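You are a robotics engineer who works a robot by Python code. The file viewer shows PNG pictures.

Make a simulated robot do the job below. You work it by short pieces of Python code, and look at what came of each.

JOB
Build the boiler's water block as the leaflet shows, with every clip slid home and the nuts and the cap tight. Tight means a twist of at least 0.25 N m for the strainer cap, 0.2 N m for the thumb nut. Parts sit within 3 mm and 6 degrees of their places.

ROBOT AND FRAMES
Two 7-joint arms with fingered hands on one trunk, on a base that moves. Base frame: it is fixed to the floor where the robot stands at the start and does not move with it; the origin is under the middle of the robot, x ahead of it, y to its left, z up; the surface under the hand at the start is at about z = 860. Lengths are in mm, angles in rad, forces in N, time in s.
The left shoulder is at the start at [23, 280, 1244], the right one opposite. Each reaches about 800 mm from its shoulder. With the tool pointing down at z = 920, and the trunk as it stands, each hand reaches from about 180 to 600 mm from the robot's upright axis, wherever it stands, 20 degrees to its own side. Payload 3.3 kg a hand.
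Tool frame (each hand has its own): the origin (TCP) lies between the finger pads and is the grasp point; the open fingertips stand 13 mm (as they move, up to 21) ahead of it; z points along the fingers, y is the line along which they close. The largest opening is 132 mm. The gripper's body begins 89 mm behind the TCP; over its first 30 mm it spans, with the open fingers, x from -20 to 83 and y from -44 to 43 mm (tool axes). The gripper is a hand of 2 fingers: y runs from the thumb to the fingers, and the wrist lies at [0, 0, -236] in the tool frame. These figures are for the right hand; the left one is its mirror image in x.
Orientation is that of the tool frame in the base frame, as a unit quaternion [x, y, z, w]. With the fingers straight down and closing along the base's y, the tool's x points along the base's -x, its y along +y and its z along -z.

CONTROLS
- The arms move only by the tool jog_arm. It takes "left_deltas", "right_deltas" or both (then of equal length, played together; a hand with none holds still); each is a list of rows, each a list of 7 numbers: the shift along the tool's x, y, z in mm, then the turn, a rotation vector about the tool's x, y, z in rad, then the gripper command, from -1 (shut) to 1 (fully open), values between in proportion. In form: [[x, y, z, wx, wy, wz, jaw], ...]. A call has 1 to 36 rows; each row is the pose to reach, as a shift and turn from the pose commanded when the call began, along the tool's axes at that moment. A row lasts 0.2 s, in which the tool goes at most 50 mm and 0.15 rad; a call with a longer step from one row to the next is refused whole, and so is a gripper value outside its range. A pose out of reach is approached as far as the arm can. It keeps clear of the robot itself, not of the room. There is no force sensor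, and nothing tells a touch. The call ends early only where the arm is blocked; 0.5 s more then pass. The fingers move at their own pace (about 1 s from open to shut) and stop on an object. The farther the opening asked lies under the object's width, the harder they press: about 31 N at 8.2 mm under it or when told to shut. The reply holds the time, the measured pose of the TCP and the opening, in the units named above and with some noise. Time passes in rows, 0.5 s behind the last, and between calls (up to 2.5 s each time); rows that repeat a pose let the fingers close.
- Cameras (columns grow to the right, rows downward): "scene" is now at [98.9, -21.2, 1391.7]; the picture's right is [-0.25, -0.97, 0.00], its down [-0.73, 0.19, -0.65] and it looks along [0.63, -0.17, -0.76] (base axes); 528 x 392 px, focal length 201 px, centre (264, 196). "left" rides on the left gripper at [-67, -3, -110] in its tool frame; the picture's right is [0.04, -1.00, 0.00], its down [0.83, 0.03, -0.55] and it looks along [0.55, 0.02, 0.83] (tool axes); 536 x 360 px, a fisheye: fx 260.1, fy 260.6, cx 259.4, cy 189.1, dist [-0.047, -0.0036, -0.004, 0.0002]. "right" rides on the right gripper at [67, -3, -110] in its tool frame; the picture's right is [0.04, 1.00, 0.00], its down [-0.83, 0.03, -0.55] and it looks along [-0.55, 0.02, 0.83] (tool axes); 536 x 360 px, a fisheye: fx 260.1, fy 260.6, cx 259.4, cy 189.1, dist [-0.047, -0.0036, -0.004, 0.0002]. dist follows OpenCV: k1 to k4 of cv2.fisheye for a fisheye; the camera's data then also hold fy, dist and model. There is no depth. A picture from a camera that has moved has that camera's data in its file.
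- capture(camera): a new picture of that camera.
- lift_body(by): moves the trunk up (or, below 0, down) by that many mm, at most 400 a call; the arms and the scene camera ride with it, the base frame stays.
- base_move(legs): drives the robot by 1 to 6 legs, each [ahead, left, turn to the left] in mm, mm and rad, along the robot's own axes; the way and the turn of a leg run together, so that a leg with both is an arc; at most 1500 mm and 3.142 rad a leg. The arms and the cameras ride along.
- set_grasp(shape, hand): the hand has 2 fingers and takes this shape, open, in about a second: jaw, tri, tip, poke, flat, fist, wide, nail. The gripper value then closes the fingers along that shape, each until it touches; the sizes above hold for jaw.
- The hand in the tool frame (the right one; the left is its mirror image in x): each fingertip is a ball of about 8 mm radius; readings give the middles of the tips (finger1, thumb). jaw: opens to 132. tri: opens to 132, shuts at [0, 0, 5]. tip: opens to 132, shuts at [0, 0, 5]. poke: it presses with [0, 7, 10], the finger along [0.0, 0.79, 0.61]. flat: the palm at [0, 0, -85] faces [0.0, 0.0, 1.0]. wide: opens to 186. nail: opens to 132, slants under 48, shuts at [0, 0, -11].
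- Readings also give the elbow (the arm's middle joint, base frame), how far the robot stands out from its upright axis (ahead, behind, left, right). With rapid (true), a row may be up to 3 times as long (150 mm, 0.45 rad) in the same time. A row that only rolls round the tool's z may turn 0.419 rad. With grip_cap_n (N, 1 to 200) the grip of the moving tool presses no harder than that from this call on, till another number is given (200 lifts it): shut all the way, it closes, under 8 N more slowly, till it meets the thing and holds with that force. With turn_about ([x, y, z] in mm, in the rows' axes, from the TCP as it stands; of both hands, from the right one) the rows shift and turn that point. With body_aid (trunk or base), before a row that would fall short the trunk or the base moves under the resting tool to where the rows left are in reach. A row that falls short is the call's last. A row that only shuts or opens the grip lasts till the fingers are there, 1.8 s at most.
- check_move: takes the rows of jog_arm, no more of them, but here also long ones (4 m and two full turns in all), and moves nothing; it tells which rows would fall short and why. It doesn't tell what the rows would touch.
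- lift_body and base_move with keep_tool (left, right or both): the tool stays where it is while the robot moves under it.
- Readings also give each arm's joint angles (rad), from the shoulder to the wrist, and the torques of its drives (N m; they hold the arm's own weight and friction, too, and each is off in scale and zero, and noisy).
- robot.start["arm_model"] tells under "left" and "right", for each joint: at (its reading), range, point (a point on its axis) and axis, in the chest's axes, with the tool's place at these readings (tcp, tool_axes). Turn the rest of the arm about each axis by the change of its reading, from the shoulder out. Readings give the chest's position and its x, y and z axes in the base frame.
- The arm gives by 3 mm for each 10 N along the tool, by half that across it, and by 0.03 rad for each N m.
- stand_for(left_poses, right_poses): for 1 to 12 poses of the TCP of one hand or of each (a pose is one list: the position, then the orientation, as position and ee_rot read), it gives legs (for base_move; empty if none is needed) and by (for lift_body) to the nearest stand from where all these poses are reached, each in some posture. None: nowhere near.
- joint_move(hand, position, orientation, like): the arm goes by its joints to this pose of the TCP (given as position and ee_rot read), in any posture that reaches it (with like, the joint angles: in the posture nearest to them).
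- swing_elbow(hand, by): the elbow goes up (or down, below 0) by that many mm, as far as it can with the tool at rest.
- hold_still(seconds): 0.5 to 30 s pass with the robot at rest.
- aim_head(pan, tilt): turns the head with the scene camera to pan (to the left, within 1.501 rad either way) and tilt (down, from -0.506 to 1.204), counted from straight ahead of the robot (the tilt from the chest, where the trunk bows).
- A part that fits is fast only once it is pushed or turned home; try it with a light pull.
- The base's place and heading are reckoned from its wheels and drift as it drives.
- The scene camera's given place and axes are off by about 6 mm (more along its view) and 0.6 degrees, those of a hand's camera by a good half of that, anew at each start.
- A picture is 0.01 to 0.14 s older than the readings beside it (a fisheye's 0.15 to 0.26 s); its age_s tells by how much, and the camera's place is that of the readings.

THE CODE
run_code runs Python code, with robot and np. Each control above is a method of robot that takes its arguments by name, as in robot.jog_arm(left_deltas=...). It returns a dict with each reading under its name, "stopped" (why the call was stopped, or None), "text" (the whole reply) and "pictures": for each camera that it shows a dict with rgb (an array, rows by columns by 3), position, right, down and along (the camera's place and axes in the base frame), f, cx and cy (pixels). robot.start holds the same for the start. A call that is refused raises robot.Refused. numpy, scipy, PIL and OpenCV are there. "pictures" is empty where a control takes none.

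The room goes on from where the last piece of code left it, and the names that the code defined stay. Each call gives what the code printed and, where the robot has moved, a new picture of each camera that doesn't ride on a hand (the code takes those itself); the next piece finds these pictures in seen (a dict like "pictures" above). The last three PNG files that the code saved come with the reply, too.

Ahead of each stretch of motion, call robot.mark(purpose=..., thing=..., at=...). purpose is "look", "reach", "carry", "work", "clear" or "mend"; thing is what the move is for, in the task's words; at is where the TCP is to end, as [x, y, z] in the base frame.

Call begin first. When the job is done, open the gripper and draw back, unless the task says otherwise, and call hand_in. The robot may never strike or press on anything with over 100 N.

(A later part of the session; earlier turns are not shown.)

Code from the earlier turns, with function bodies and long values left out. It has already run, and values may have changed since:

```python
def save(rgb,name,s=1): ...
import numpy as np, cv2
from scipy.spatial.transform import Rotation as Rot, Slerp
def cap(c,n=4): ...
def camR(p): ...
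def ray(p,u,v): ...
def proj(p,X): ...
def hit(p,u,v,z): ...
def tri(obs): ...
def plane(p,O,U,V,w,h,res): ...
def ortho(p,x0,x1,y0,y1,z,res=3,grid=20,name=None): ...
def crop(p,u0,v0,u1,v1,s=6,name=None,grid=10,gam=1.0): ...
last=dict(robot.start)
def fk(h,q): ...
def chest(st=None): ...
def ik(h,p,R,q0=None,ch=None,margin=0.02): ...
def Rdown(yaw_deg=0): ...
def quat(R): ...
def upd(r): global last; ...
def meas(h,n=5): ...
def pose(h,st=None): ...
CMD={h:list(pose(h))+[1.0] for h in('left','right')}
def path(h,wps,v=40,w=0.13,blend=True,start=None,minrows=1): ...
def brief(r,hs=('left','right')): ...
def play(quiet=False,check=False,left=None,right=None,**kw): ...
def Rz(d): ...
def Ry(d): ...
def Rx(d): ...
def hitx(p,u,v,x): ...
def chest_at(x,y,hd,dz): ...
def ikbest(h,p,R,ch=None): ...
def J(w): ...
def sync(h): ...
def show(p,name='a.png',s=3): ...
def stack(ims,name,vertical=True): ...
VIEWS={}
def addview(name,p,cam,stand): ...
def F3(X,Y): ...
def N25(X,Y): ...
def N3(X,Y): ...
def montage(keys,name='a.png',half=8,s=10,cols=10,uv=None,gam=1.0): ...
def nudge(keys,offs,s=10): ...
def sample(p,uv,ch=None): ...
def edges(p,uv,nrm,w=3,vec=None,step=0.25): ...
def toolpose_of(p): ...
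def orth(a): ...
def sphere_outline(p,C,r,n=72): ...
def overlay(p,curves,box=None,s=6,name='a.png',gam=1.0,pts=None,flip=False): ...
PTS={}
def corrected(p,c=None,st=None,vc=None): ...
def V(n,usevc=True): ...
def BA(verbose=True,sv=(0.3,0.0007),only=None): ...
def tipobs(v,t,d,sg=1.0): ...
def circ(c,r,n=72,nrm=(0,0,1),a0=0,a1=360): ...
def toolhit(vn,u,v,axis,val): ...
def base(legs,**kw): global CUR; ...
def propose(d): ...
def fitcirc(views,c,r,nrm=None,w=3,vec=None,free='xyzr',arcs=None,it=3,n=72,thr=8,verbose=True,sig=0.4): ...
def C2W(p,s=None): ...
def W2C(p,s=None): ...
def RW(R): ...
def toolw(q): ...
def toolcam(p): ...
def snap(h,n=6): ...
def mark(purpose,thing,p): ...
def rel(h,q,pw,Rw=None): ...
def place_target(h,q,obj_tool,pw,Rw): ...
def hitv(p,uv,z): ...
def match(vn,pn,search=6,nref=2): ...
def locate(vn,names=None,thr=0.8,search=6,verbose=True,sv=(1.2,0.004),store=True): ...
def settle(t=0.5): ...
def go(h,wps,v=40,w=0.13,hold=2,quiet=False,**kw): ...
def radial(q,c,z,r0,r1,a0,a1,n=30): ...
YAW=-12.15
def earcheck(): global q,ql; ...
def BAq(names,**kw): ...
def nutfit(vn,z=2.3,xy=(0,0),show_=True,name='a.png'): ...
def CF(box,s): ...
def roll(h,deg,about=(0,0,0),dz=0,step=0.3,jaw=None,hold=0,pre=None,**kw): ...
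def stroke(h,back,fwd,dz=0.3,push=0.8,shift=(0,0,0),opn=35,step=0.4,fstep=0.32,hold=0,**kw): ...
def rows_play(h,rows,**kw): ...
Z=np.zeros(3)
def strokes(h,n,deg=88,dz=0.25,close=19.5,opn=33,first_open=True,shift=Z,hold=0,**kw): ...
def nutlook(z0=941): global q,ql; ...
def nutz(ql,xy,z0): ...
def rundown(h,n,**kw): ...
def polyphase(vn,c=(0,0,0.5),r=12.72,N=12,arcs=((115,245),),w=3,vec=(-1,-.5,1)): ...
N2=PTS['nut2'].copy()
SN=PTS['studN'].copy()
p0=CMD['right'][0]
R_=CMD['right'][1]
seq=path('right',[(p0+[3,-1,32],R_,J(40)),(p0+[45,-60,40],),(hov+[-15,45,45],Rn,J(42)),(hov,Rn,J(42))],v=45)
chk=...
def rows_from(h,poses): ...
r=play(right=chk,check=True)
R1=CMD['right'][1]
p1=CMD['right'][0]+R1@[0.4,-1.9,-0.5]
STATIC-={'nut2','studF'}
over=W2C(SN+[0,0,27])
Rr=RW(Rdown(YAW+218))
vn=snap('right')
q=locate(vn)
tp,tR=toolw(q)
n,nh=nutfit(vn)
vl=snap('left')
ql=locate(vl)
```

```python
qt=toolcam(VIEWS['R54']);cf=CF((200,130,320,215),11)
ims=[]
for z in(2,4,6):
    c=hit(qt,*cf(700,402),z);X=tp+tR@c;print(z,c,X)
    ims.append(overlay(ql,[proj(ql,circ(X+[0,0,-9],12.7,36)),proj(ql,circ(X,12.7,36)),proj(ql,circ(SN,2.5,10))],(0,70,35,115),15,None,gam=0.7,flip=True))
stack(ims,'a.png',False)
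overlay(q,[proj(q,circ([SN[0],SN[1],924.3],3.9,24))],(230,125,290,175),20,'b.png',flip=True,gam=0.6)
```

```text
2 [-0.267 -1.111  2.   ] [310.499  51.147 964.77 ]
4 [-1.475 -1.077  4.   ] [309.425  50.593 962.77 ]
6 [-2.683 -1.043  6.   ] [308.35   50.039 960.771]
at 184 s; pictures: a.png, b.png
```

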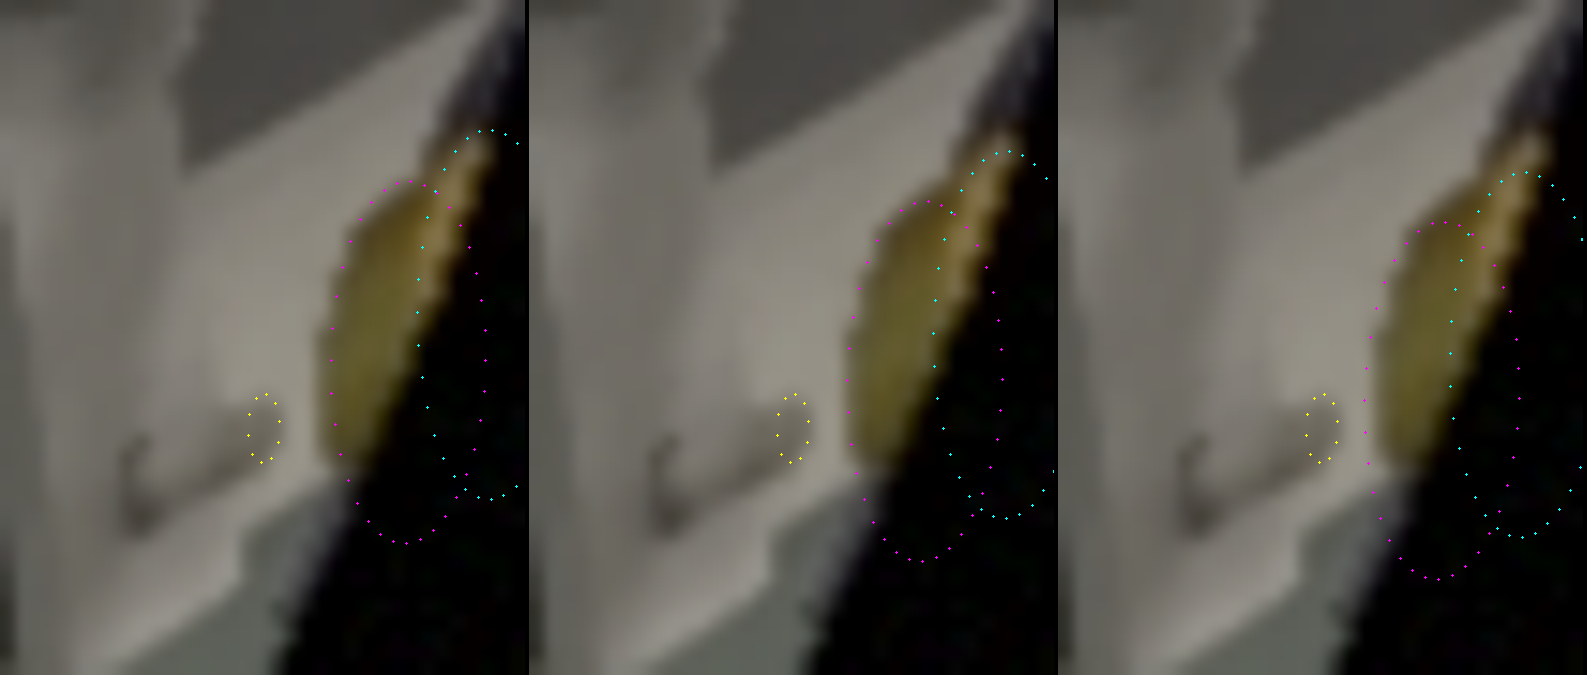

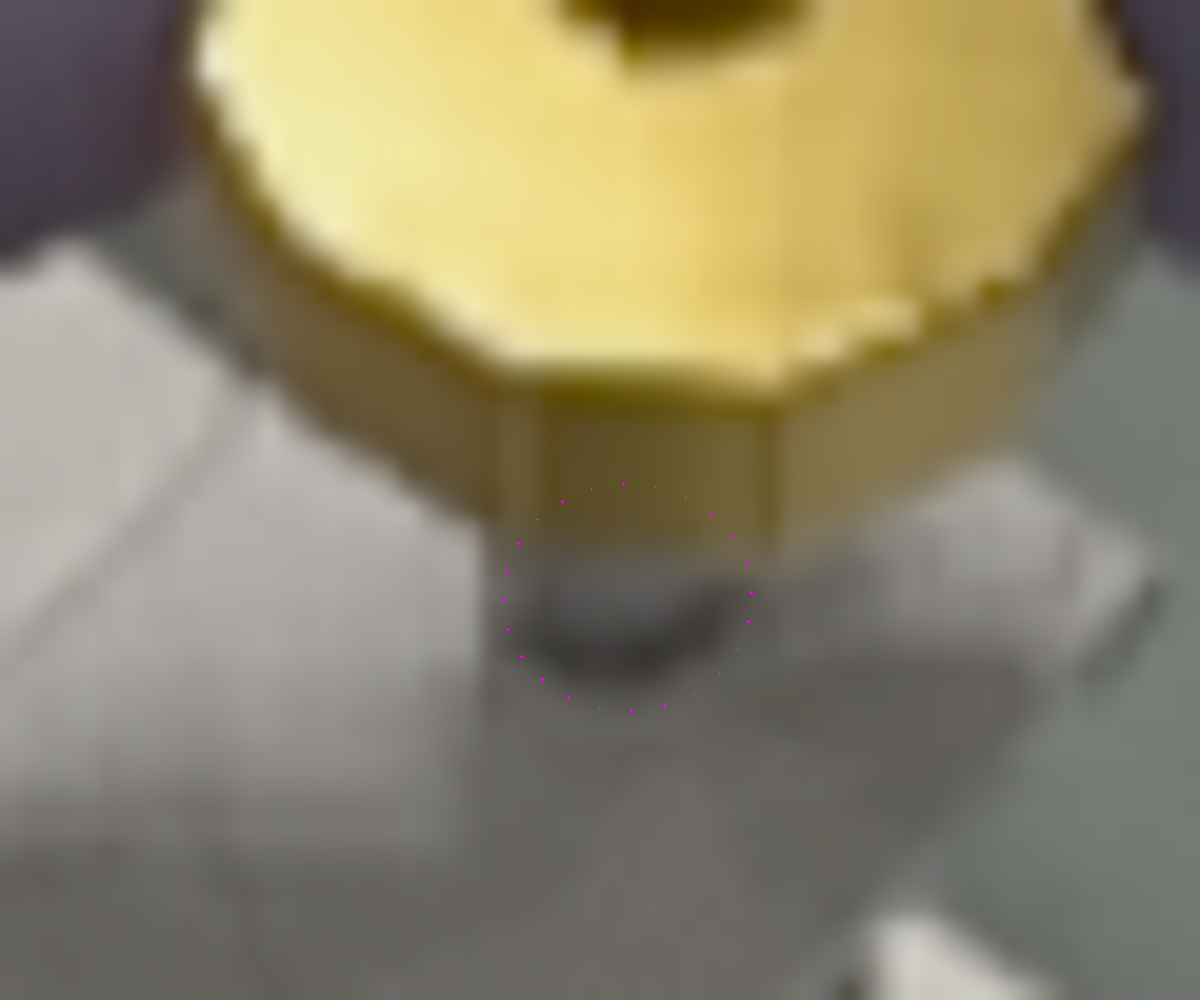

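```python
p0=CMD['right'][0]
go('right',[(p0+[0.8,-1.0,-11],)],v=6)
vn=snap('right');q=locate(vn);tp,tR=toolw(q);print(tp,'axis',tp+tR@[-1.05,-1.1,3.3],last['right_joint torques'])
```

```text
t=185.3 stopped=None
 right p=[311.7  48.3 956. ] err=[-1.1  0.1  1.1] rot_err=[-0.002 -0.    -0.001] w=23.5 q=[ 1.95 -0.26 -1.78  1.97 -1.16  0.2  -1.36]
pic-reading [ 1.6 -1.   1. ]
R56
R56 corr [ 0.4 -0.1 -0.6] [ 1.9 -0.9  1.4] rackFL:0.1 scrFR:0.0 scrNL:0.0
[312.038  48.671 955.763] axis [310.618  49.2   952.461] [10.09, 3.7, 4.85, -0.55, 0.03, -0.09, 0.01]
at 185 s; pictures: scene
```

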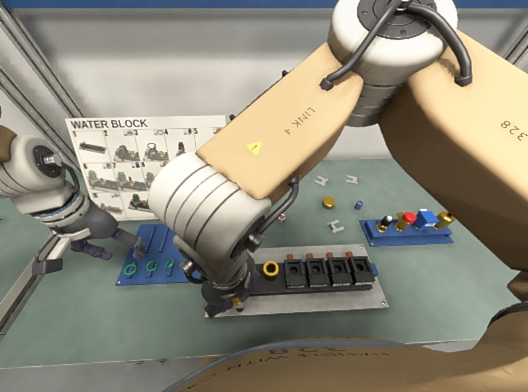

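```python
p0=CMD['right'][0]
go('right',[(p0+[0,0.5,-0.5],),(p0+[0,0.5,-10.8],)],v=2.7,hold=1)
vn=snap('right');q=locate(vn);tp,tR=toolw(q);print(tp,'axis',tp+tR@[-1.05,-1.1,3.3],last['right_joint torques'])
vl=snap('left');ql=locate(vl,verbose=False)
stack([crop(q,220,130,300,205,12,grid=0).rotate(180),overlay(ql,[proj(ql,circ([*SN[:2],943.2],12.7,36))],(0,65,45,115),16,None,gam=0.7,flip=True)],'a.png',False)
```

```text
t=187.0 stopped=None
 right p=[313.   48.8 944.7] err=[0.2 0.1 0.6] rot_err=[-0.002  0.002 -0.001] w=23.4 q=[ 1.92 -0.27 -1.81  1.96 -1.15  0.18 -1.36]
pic-reading [ 0.7 -0.5  0.7]
R57
R57 corr [-0.7 -0.3  0.1] [0.2 1.3 2.8] rackFL:0.2 scrFR:0.2 scrNL:0.1
[311.616  49.025 945.213] axis [310.184  49.551 941.915] [9.86, 3.38, 5.72, -1.02, 0.38, -0.41, 0.02]
pic-reading [ 0.9 -0.4  0.2]
L58
at 187 s; pictures: scene, a.png
```

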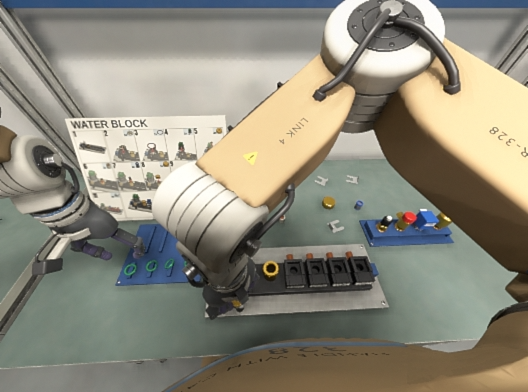

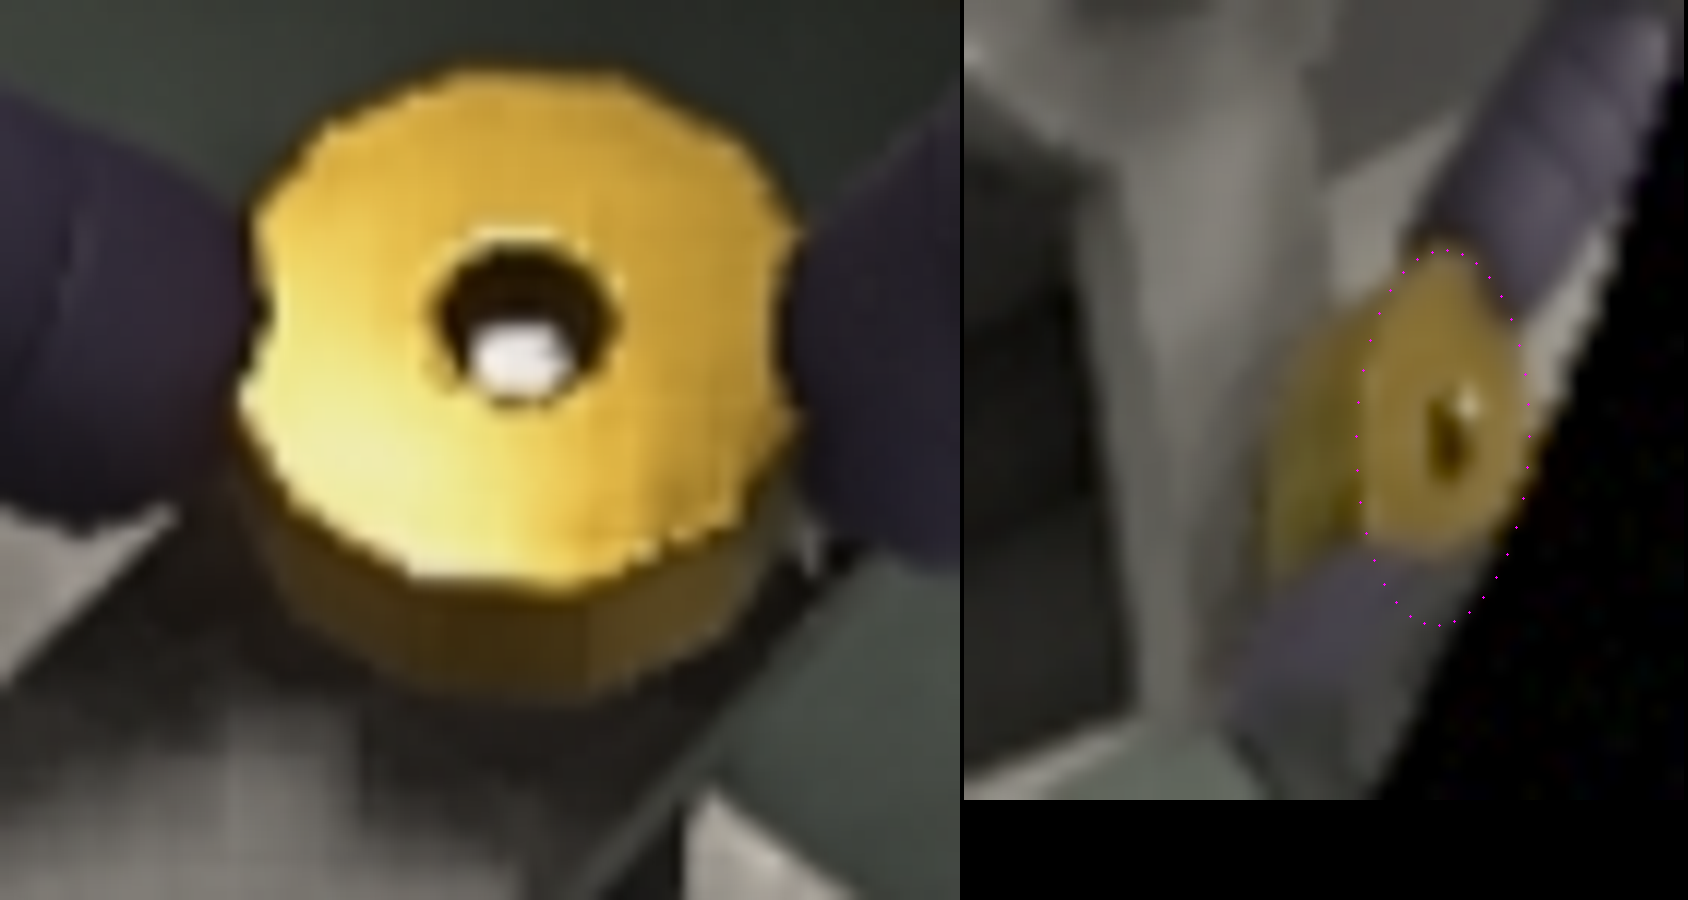

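```python
mark('work','second thumb nut',CMD['right'][0])
p0=CMD['right'][0];play(right=[[p0+[0,0,-1.5],CMD['right'][1],-1]],quiet=True)
roll('right',80,(-0.1,-1.0,0),dz=0.2,step=0.14);brief(last,['right']);print(last['right_joint torques'])
strokes('right',1,shift=(-0.1,-1.0,-0.5))
strokes('right',2);strokes('right',2,hold=1)
def nutlook2(z0):
    global q,ql,vn
    vn=snap('right');q=V(vn);vl=snap('left');ql=locate(vl,verbose=False)
    stack([crop(q,220,130,300,205,12,grid=0).rotate(180),overlay(ql,[proj(ql,circ([*SN[:2],z0],12.7,36))],(0,65,45,115),16,None,gam=0.7,flip=True)],'a.png',False)
nutlook2(942)
```

```text
t=189.9 stopped=None
 right p=[311.6  49.  944.8] err=[0.  0.1 2.4] rot_err=[-0.005  0.003  0.001] w=23.3 q=[ 1.86 -0.27 -1.75  1.94 -1.24  0.16  0.01]
[9.37, 2.36, 5.91, -1.5, 0.5, -0.84, 0.04]
t 194.2 z 943.4 err [-0.2 -0.3  0.7] yawerr 0.003 w 22.3 tq [9.27, 2.9, 6.56, -1.19, 1.13, -0.69, 0.03] q7 0.014 
t 202.1 z 943.2 err [0.2 1.  1. ] yawerr -0.002 w 22.4 tq [9.35, 2.88, 6.55, -0.96, 0.75, 0.06, 0.05] q7 0.016 
t 210.4 z 943.1 err [0.1 1.2 1.4] yawerr 0.000 w 22.6 tq [9.06, 1.93, 6.31, -0.75, 1.06, -0.25, 0.07] q7 0.014 
pic-reading [ 0. -1. -1.]
R59
pic-reading [ 0.8 -0.4  0.3]
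L60
at 210 s; pictures: scene, a.png
```

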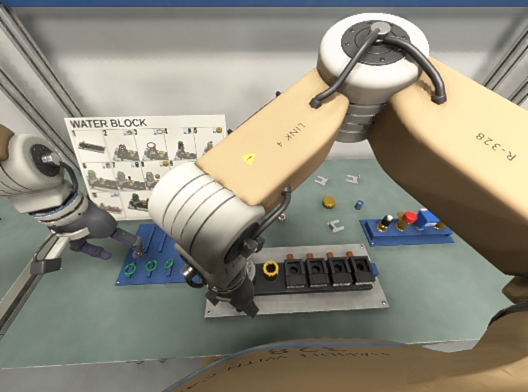

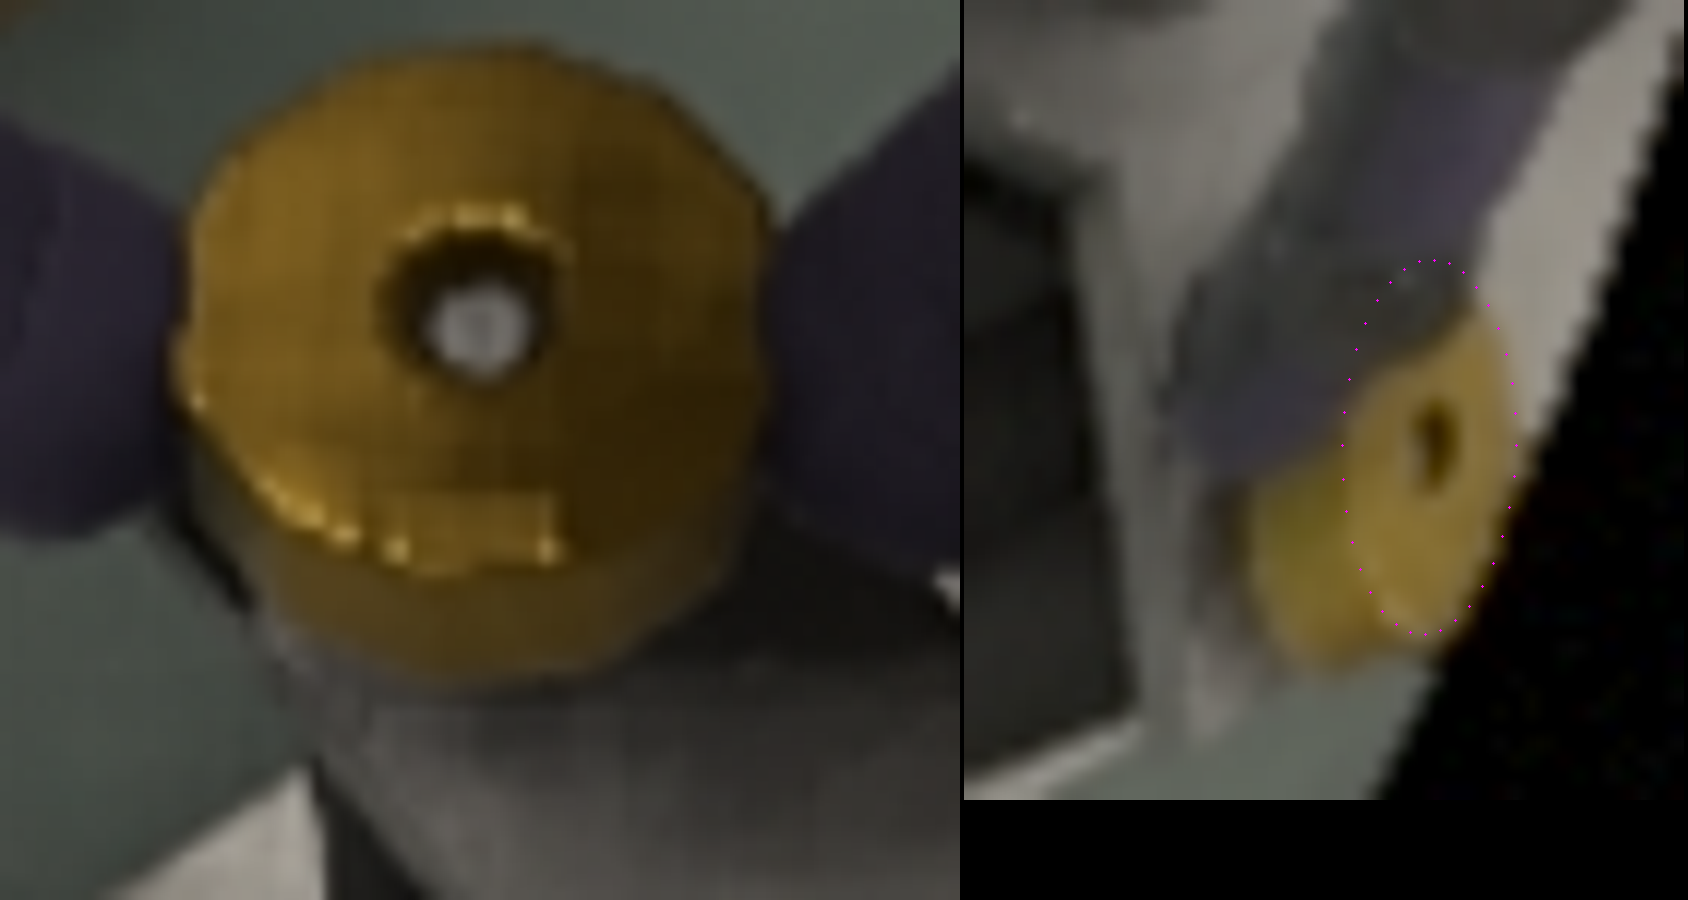

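```python
for i in range(4):
    t0=last['t'];r=strokes('right',2,hold=int(i==3))
    if r['right_joint torques'][6]>0.13 or r['t']-t0>10: break
nutlook2(940)
```

```text
t 218.6 z 942.1 err [-0.   0.4  0.9] yawerr 0.000 w 21.6 tq [10.16, 2.26, 5.89, -0.63, 0.3, 0.05, 0.03] q7 0.012 
t 226.3 z 941.8 err [0.6 1.  1.1] yawerr 0.001 w 22.6 tq [10.26, 3.39, 6.38, -0.73, 0.39, -0.12, -0.01] q7 0.012 
t 234.6 z 940.2 err [0.5 0.4 0. ] yawerr -0.006 w 23.5 tq [9.91, 3.27, 6.8, -1.14, 0.79, -0.86, 0.02] q7 0.021 
t 243.1 z 939.9 err [0.2 0.9 0.2] yawerr 0.001 w 23.5 tq [10.03, 2.76, 6.67, -1.28, 0.61, -0.67, 0.06] q7 0.012 
pic-reading [-0.1 -1.9  0.5]
R61
pic-reading [ 0.8 -0.4  0.2]
L62
at 243 s; pictures: scene, a.png
```

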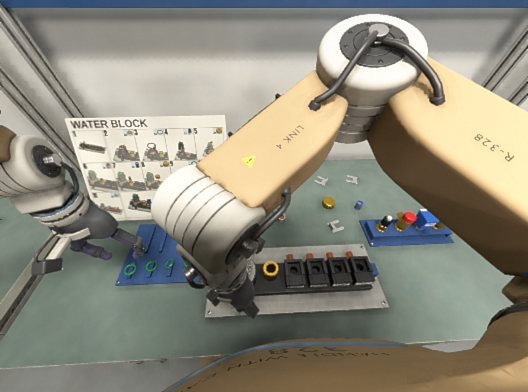

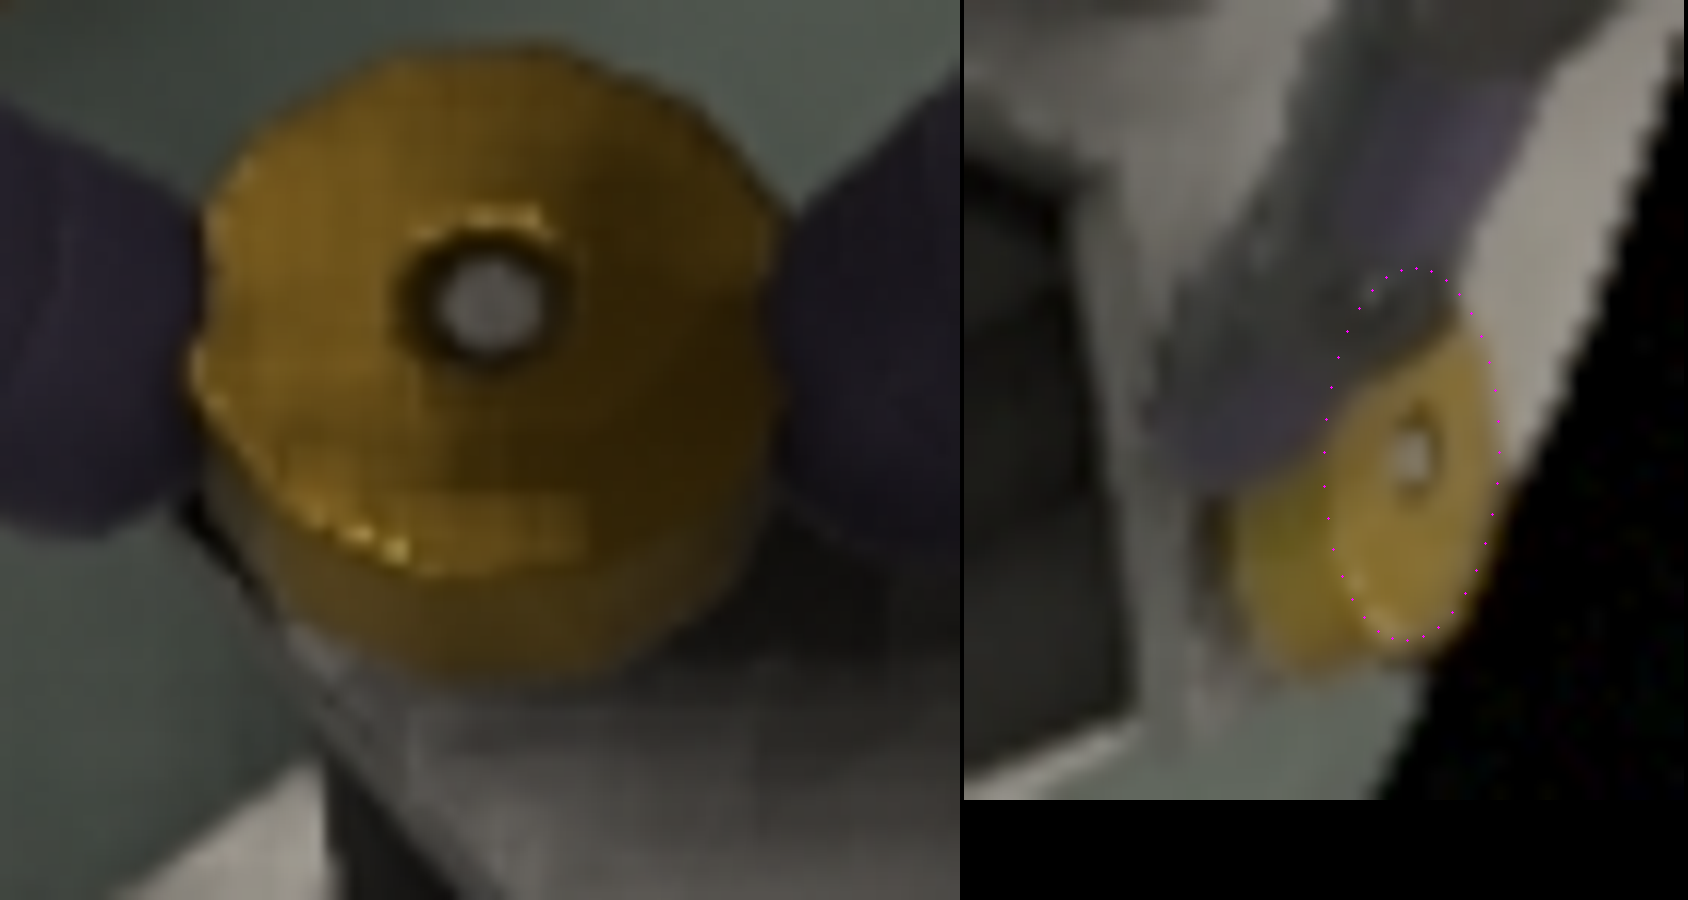

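```python
def tighten(h,deg,target,nmax,parts=3,opn=33,dz=0.25,close=16):
    for i in range(nmax):
        s=np.array([0,0,dz]);nb=int(np.ceil(deg/22.5))
        pre=[(Z,0,J(opn))]+[(Z,-deg*k/nb,J(opn)) for k in range(1,nb+1)]+[(s,-deg,J(opn)),(s,-deg,J(close))]
        for k in range(parts):
            d=deg/parts;a0=-deg if k==0 else 0;ss=s if k==0 else Z
            r=rows_play(h,(pre if k==0 else [])+[(ss,a0+d*f,J(close)) for f in(0.35,0.7,1)],grip_cap_n=200)
            if r[h+'_joint torques'][6]>target: return True
    return False
print(tighten('right',88,0.34,4))
nutlook2(939.2)
```

```text
t 247.0 z 940.2 err [0.6 1.8 0.8] yawerr -0.007 w 21.1 tq [10.26, 2.77, 5.68, -0.8, -0.21, -0.07, 0.02] q7 -1.002 
t 247.9 z 940.2 err [0.9 1.9 0.8] yawerr 0.000 w 21.0 tq [9.67, 3.07, 6.45, -0.53, 0.51, -0.19, 0.03] q7 -0.496 
t 248.9 z 939.8 err [0.5 1.  0.4] yawerr 0.000 w 21.2 tq [9.37, 2.11, 5.98, -0.95, 0.73, -0.07, 0.02] q7 0.002 
t 252.9 z 940.0 err [-0.   0.8  0.8] yawerr -0.003 w 22.2 tq [9.14, 1.55, 6.67, -0.45, 0.89, 0.18, 0.06] q7 -1.004 
t 254.1 z 940.3 err [-1.   0.1  1.1] yawerr -0.004 w 22.2 tq [9.56, 2.37, 6.41, -0.67, 0.44, -0.05, 0.07] q7 -0.499 
t 255.0 z 940.1 err [-1.1 -0.1  0.9] yawerr 0.000 w 22.1 tq [9.75, 2.52, 6.87, -1.07, 0.71, -0.65, 0.01] q7 0.009 
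t 258.9 z 940.6 err [0.4 0.6 1.7] yawerr -0.003 w 21.3 tq [9.3, 2.28, 6.28, -0.24, 0.84, 0.47, 0.03] q7 -1.004 
t 260.0 z 939.4 err [1.  0.3 0.5] yawerr -0.006 w 20.8 tq [9.21, 2.33, 6.86, 0.14, 0.93, 0.26, 0.06] q7 -0.487 
t 261.0 z 939.7 err [-0.4 -0.2  0.8] yawerr 0.005 w 20.9 tq [8.43, 2.76, 5.44, -0.05, 0.58, 0.47, 0.11] q7 0.017 
t 264.9 z 940.6 err [3.2 1.2 1.9] yawerr 0.005 w 21.3 tq [8.12, 1.16, 6.15, 1.02, 0.78, 1.37, 0.2] q7 -1.011 
t 265.9 z 939.9 err [-1.2  0.5  1.2] yawerr 0.004 w 21.8 tq [9.54, 3.34, 4.84, 0.35, -0.21, 0.53, 0.22] q7 -0.499 
t 267.0 z 940.2 err [-4.9  4.9  1.5] yawerr 0.005 w 20.8 tq [11.92, 6.86, 0.69, -0.18, -4.1, -0.15, 0.15] q7 0.012 
False
pic-reading [0.3 0.3 1.1]
R63
pic-reading [ 1.  -0.4  0.1]
L64
at 267 s; pictures: scene, a.png
```

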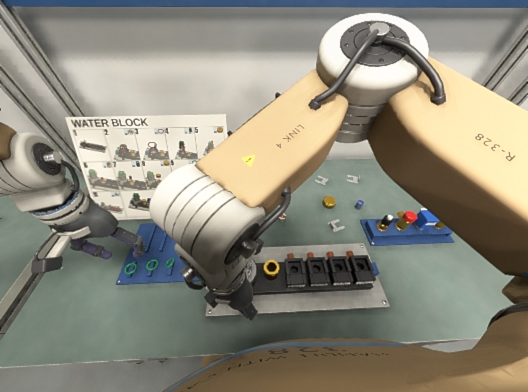

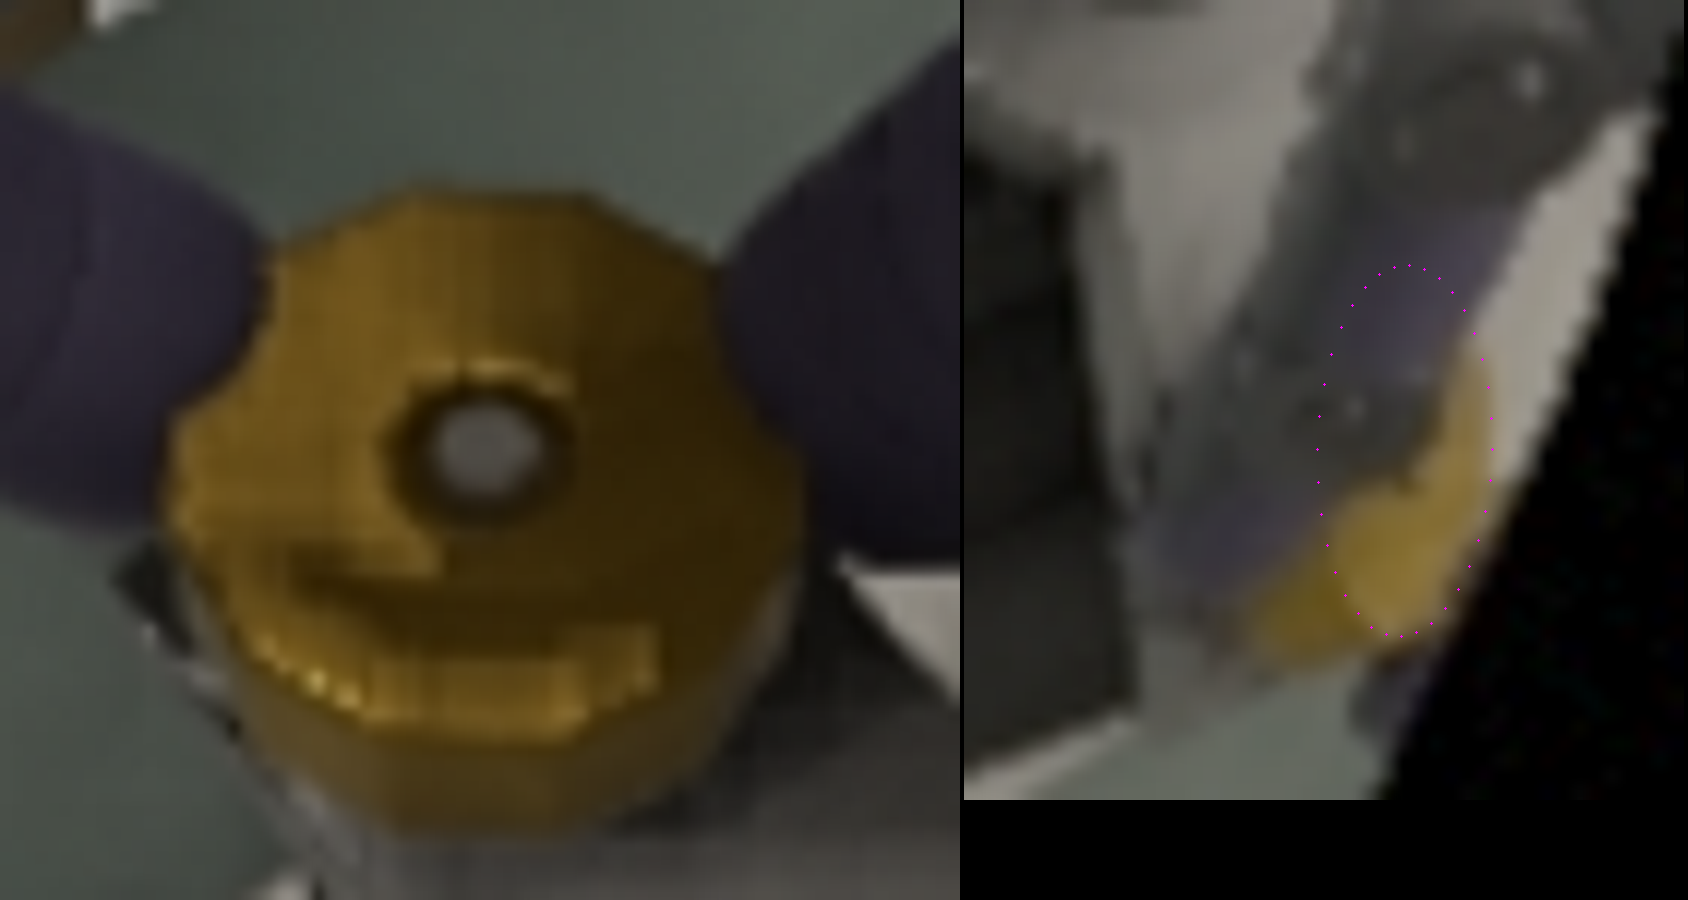

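```python
rows_play('right',[(Z,0,J(36))]+[(Z,-a,J(36)) for a in(22,44,62,75,75,75)])
vn=snap('right');q=locate(vn,thr=0.7);tp,tR=toolw(q);print(tp,tR.T@(np.r_[SN[:2],939.1]-tp));polyphase(vn,(0,0,1))
qt=toolcam(VIEWS[vn]);c=fitcirc([qt],[0,0,0.8],2.6,free='xy',vec=[-1,-1,-1],w=4)
overlay(qt,[proj(qt,circ([0,0,0.8],12.7,36))],(200,130,320,215),11,'a.png',flip=True,gam=0.7)
```

```text
t 269.1 z 941.0 err [-1.3  1.6  2.3] yawerr 0.008 w 37.3 tq [9.74, 2.71, 5.12, -0.76, -0.05, 0.03, 0.07] q7 -1.279 
pic-reading [1.8 0.1 1. ]
R65
R65 corr [-0.  -1.3 -3.8] [ -0.2   0.  -20.1] rackFL:0.7 scrFR:0.1 scrNL:0.2 scrNR:0.8
[310.329  51.921 937.691] [ 0.023  1.984 -1.399]
R65 centre [-3.5  0.9  5.2] corner tool 26.9 world 23.2 amp 0.21
circle [-0.61  0.38  0.8   2.6 ] [0. 0.] n [36] med 0.35
at 269 s; pictures: scene, a.png
```

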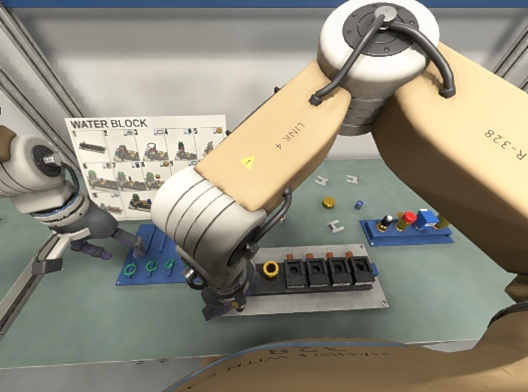

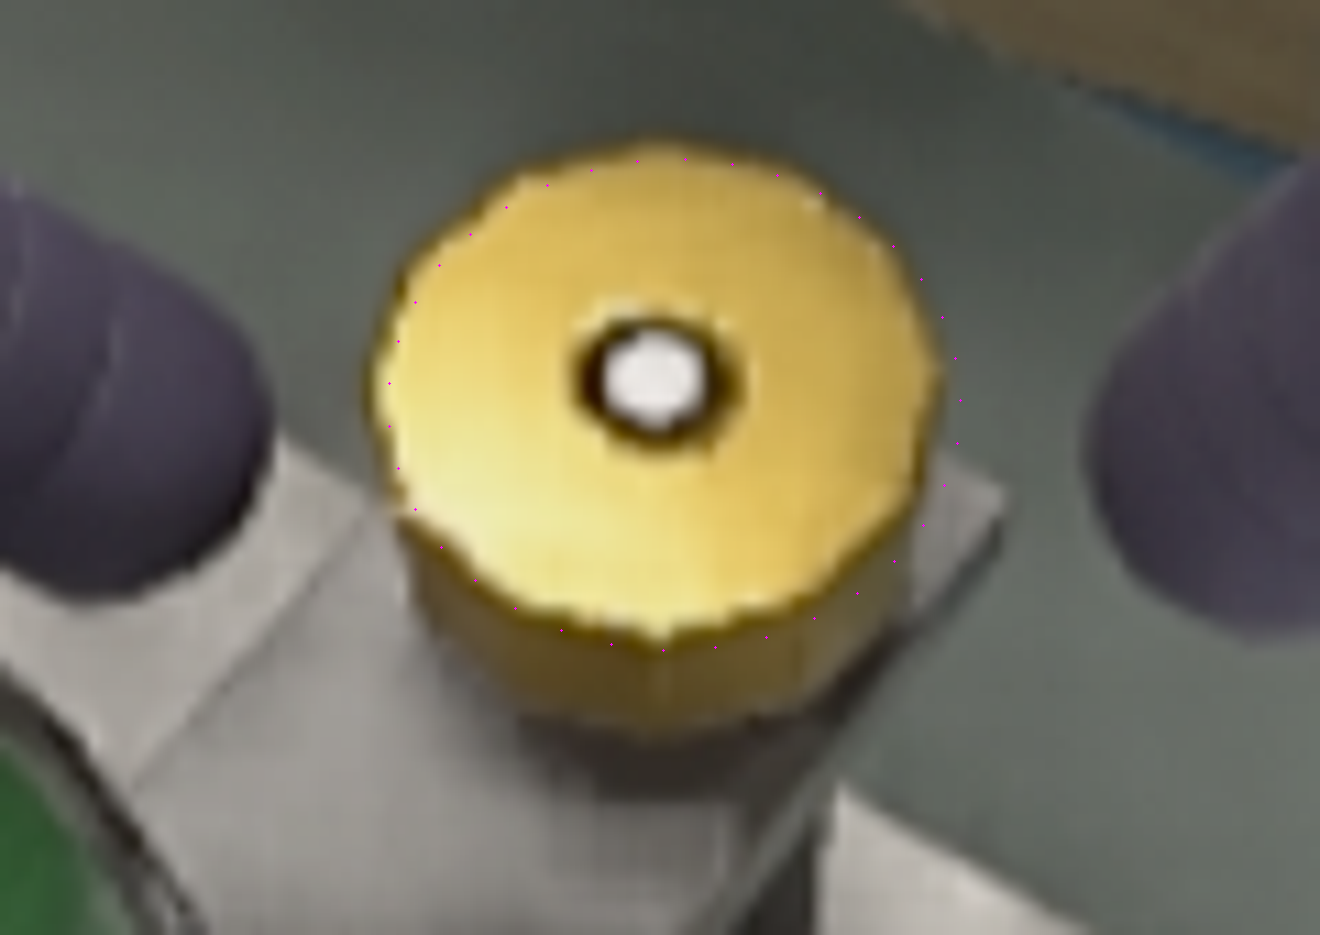

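```python
s=np.array([-0.5,0.3,0.3])
rows_play('right',[(s,0,J(33)),(s,12,J(33)),(s,12,-1),(s,12,-1),(s,12,-1)],grip_cap_n=200)
vn=snap('right');polyphase(vn,(0,0,1))
for i in range(3):
    r=rows_play('right',[(Z,a,-1) for a in(3,6,9,12,14,14)])
    vn2=snap('right');polyphase(vn2,(0,0,1))
    if r['right_joint torques'][6]>0.37 or np.linalg.norm(pose('right')[0]-CMD['right'][0])>4: break
stack([crop(V(v_),220,130,300,205,10,grid=0,gam=0.7).rotate(180) for v_ in(vn,vn2)],'a.png',False)
```

```text
t 271.1 z 939.2 err [0.3 1.6 0.8] yawerr -0.000 w 25.0 tq [9.77, 2.87, 5.95, -0.41, 0.59, -0.2, 0.0] q7 -1.077 
pic-reading [ 0.2 -1.4  0.2]
R66
R66 centre [-5.3  0.9  7.1] corner tool 14.3 world 24.6 amp 0.18
t 272.4 z 939.6 err [0.1 1.4 1.2] yawerr 0.010 w 25.0 tq [9.24, 3.19, 5.86, -0.6, 0.21, 0.02, 0.38] q7 -0.846 
pic-reading [ 0.7 -1.8  0.4]
R67
R67 centre [-2.7  0.7  4.5] corner tool 8.3 world 17.2 amp 0.17
at 272 s; pictures: scene, a.png
```

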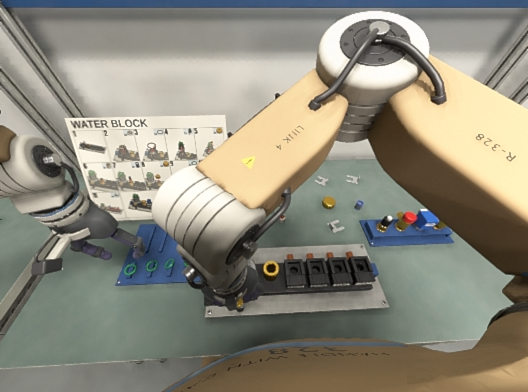

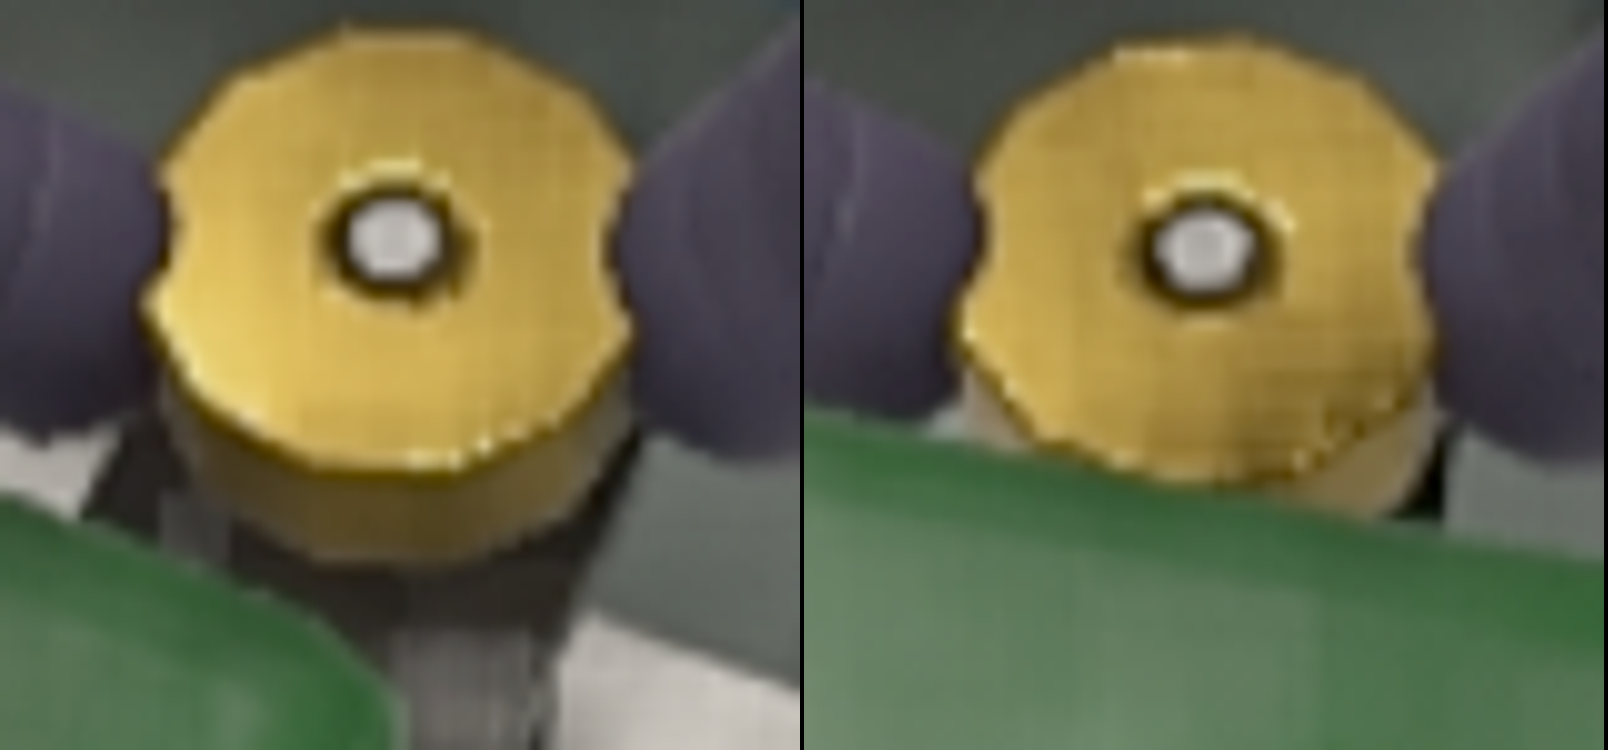

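```python
CV=PTS['cv'].copy();BR=PTS['brass'].copy()
p0=CMD['right'][0];R_=CMD['right'][1]
mark('clear','second thumb nut',p0+[0,0,32])
play(right=[[p0,R_,J(38)]],quiet=True)
hov=W2C(CV+[0,0,27]);Rn=RW(Rdown(YAW+90))
mark('reach','check valve',W2C(CV+[0,0,1]))
go('right',[(p0+[-3,-3,35],),(W2C([310,-40,1010]),RW(Rdown(160))),(W2C([400,-110,1005]),RW(Rdown(115))),(hov+[-20,0,40],Rn),(hov,Rn)],v=45,w=0.14)
vn=snap('right');q=locate(vn);tp,tR=toolw(q);print(tp,tR[:,2]);show(q,'b.png')
co=fitcirc([q,V('R27'),V('R20'),V('R3'),V('R31')],CV,10,vec=[-1,-1,-1],w=3)
c1=fitcirc([q],co[:3],co[3],vec=[-1,-1,-1],w=3,free='xy');print(tR.T@(c1[:3]-tp))
overlay(q,[proj(q,circ(c1[:3],c1[3],36)),proj(q,circ([*c1[:2],861],c1[3],36))],s=14,name='a.png',flip=True)
```

```text
t=277.3 stopped=None
 right p=[ 523.2 -124.8  908.4] err=[-0.3 -1.7  2.1] rot_err=[-0.007  0.002 -0.003] w=38.2 q=[ 1.78  0.23 -2.05  1.47 -1.16  0.23 -0.12]
pic-reading [ 0.9  0.4 -0.5]
R68
too few {'cv': array([258.773, 154.893])}
[ 522.67  -123.647  908.142] [-0.001 -0.007 -1.   ]
circle [ 522.59 -122.42  879.38   10.42] [0. 0.] n [72, 72, 65, 72, 72] med 0.22
circle [ 522.45 -122.8   879.38   10.42] [0. 0.] n [72] med 0.16
[-0.971  0.395 28.753]
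at 277 s; pictures: scene, b.png, a.png
```

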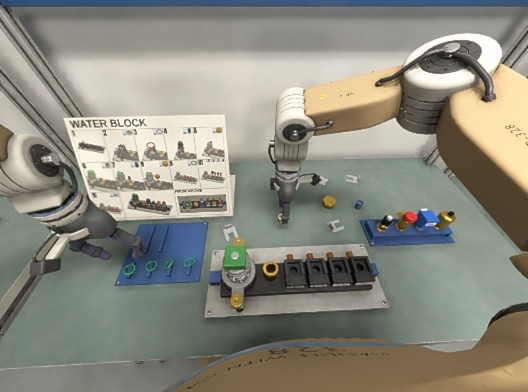

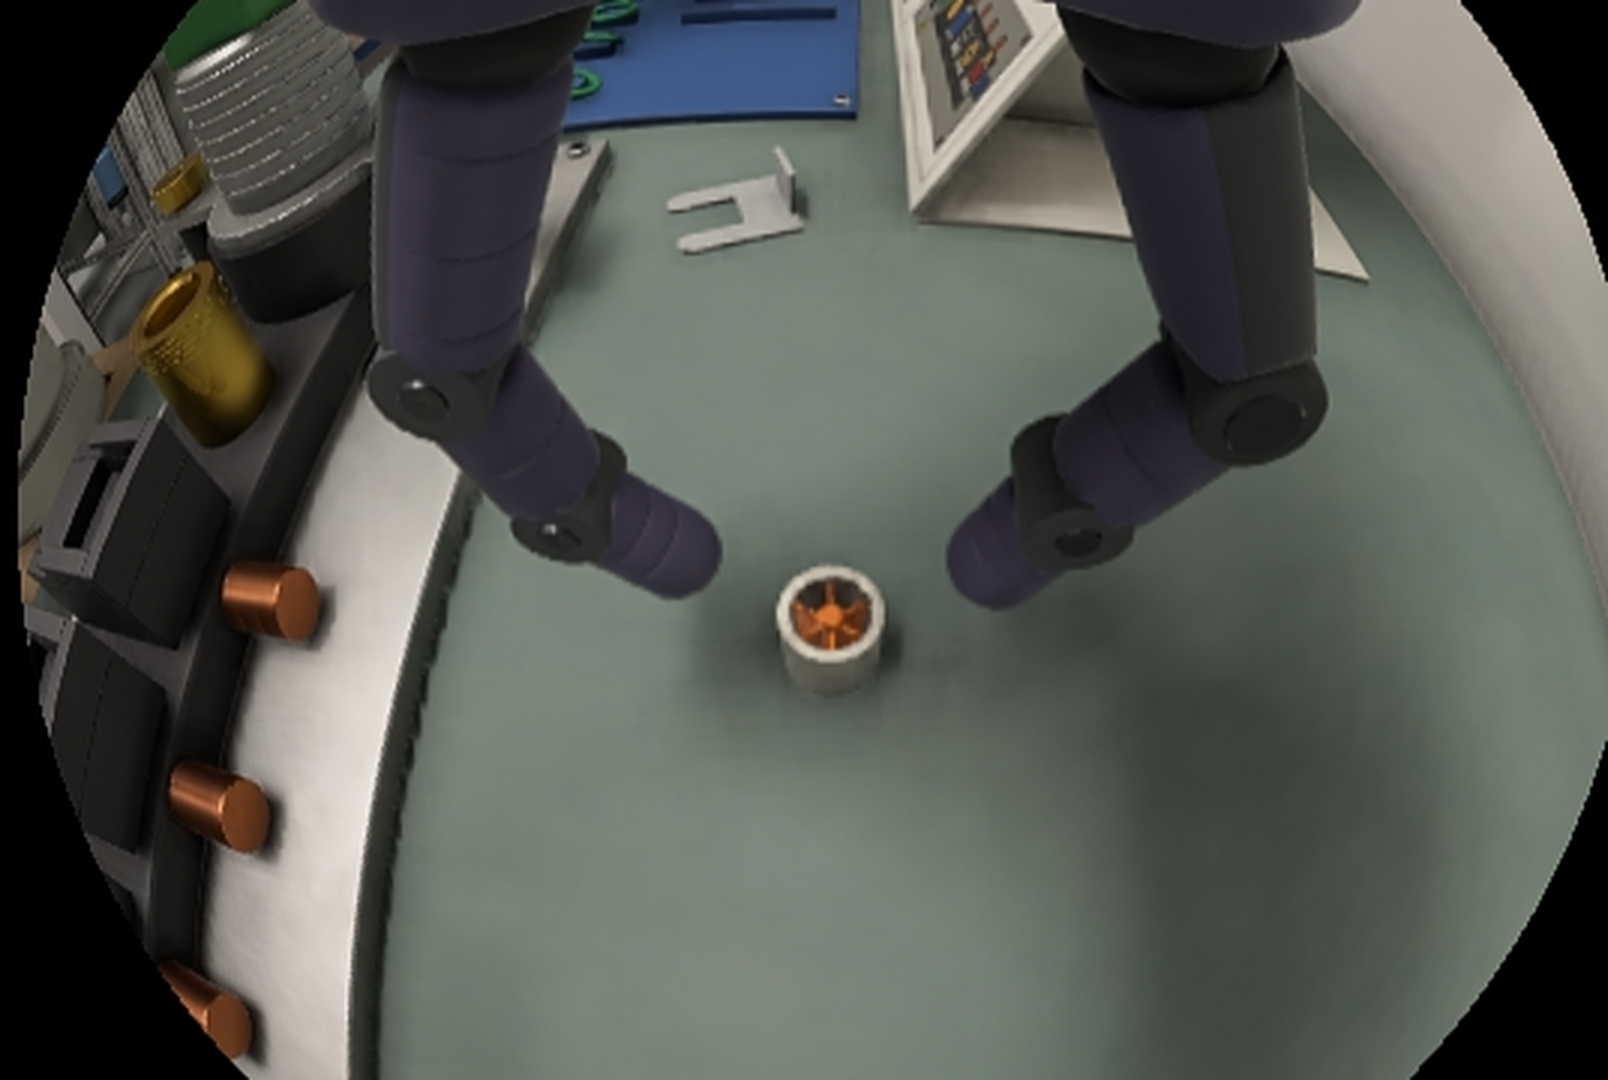

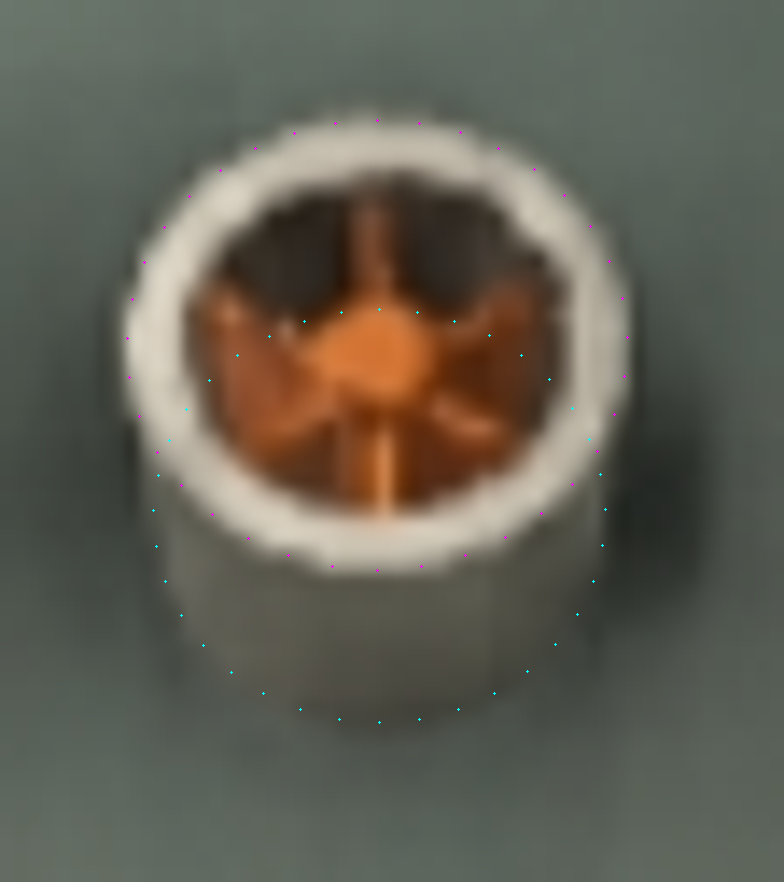

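```python
stack([crop(V('R68'),455,280,495,320,20,grid=0,gam=0.7).rotate(180),crop(V('R52'),462,300,502,340,20,grid=0,gam=0.7).rotate(180)],'b.png',False)
p1,R1=rel('right',q,[c1[0],c1[1],881.7],Rdown(YAW+90))
go('right',[(p1,R1)],v=14)
vn=snap('right');qt=toolcam(VIEWS[vn])
c2=fitcirc([qt],[0,0,2.3],10.42,vec=[-1,-1,-1],w=5,free='xyz')
overlay(qt,[proj(qt,circ(c2[:3],c2[3],36))],(200,130,320,215),9,'a.png',flip=True)
```

```text
t=278.6 stopped=None
 right p=[ 523.8 -122.1  881.3] err=[0.5 0.1 1.4] rot_err=[-0.005 -0.    -0.001] w=38.2 q=[ 1.72  0.22 -2.07  1.44 -1.12  0.19 -0.13]
pic-reading [ 0.7 -1.3  0. ]
R69
circle [ 0.49  0.07  2.92 10.42] [0. 0.] n [71] med 0.16
at 279 s; pictures: scene, b.png, a.png
```

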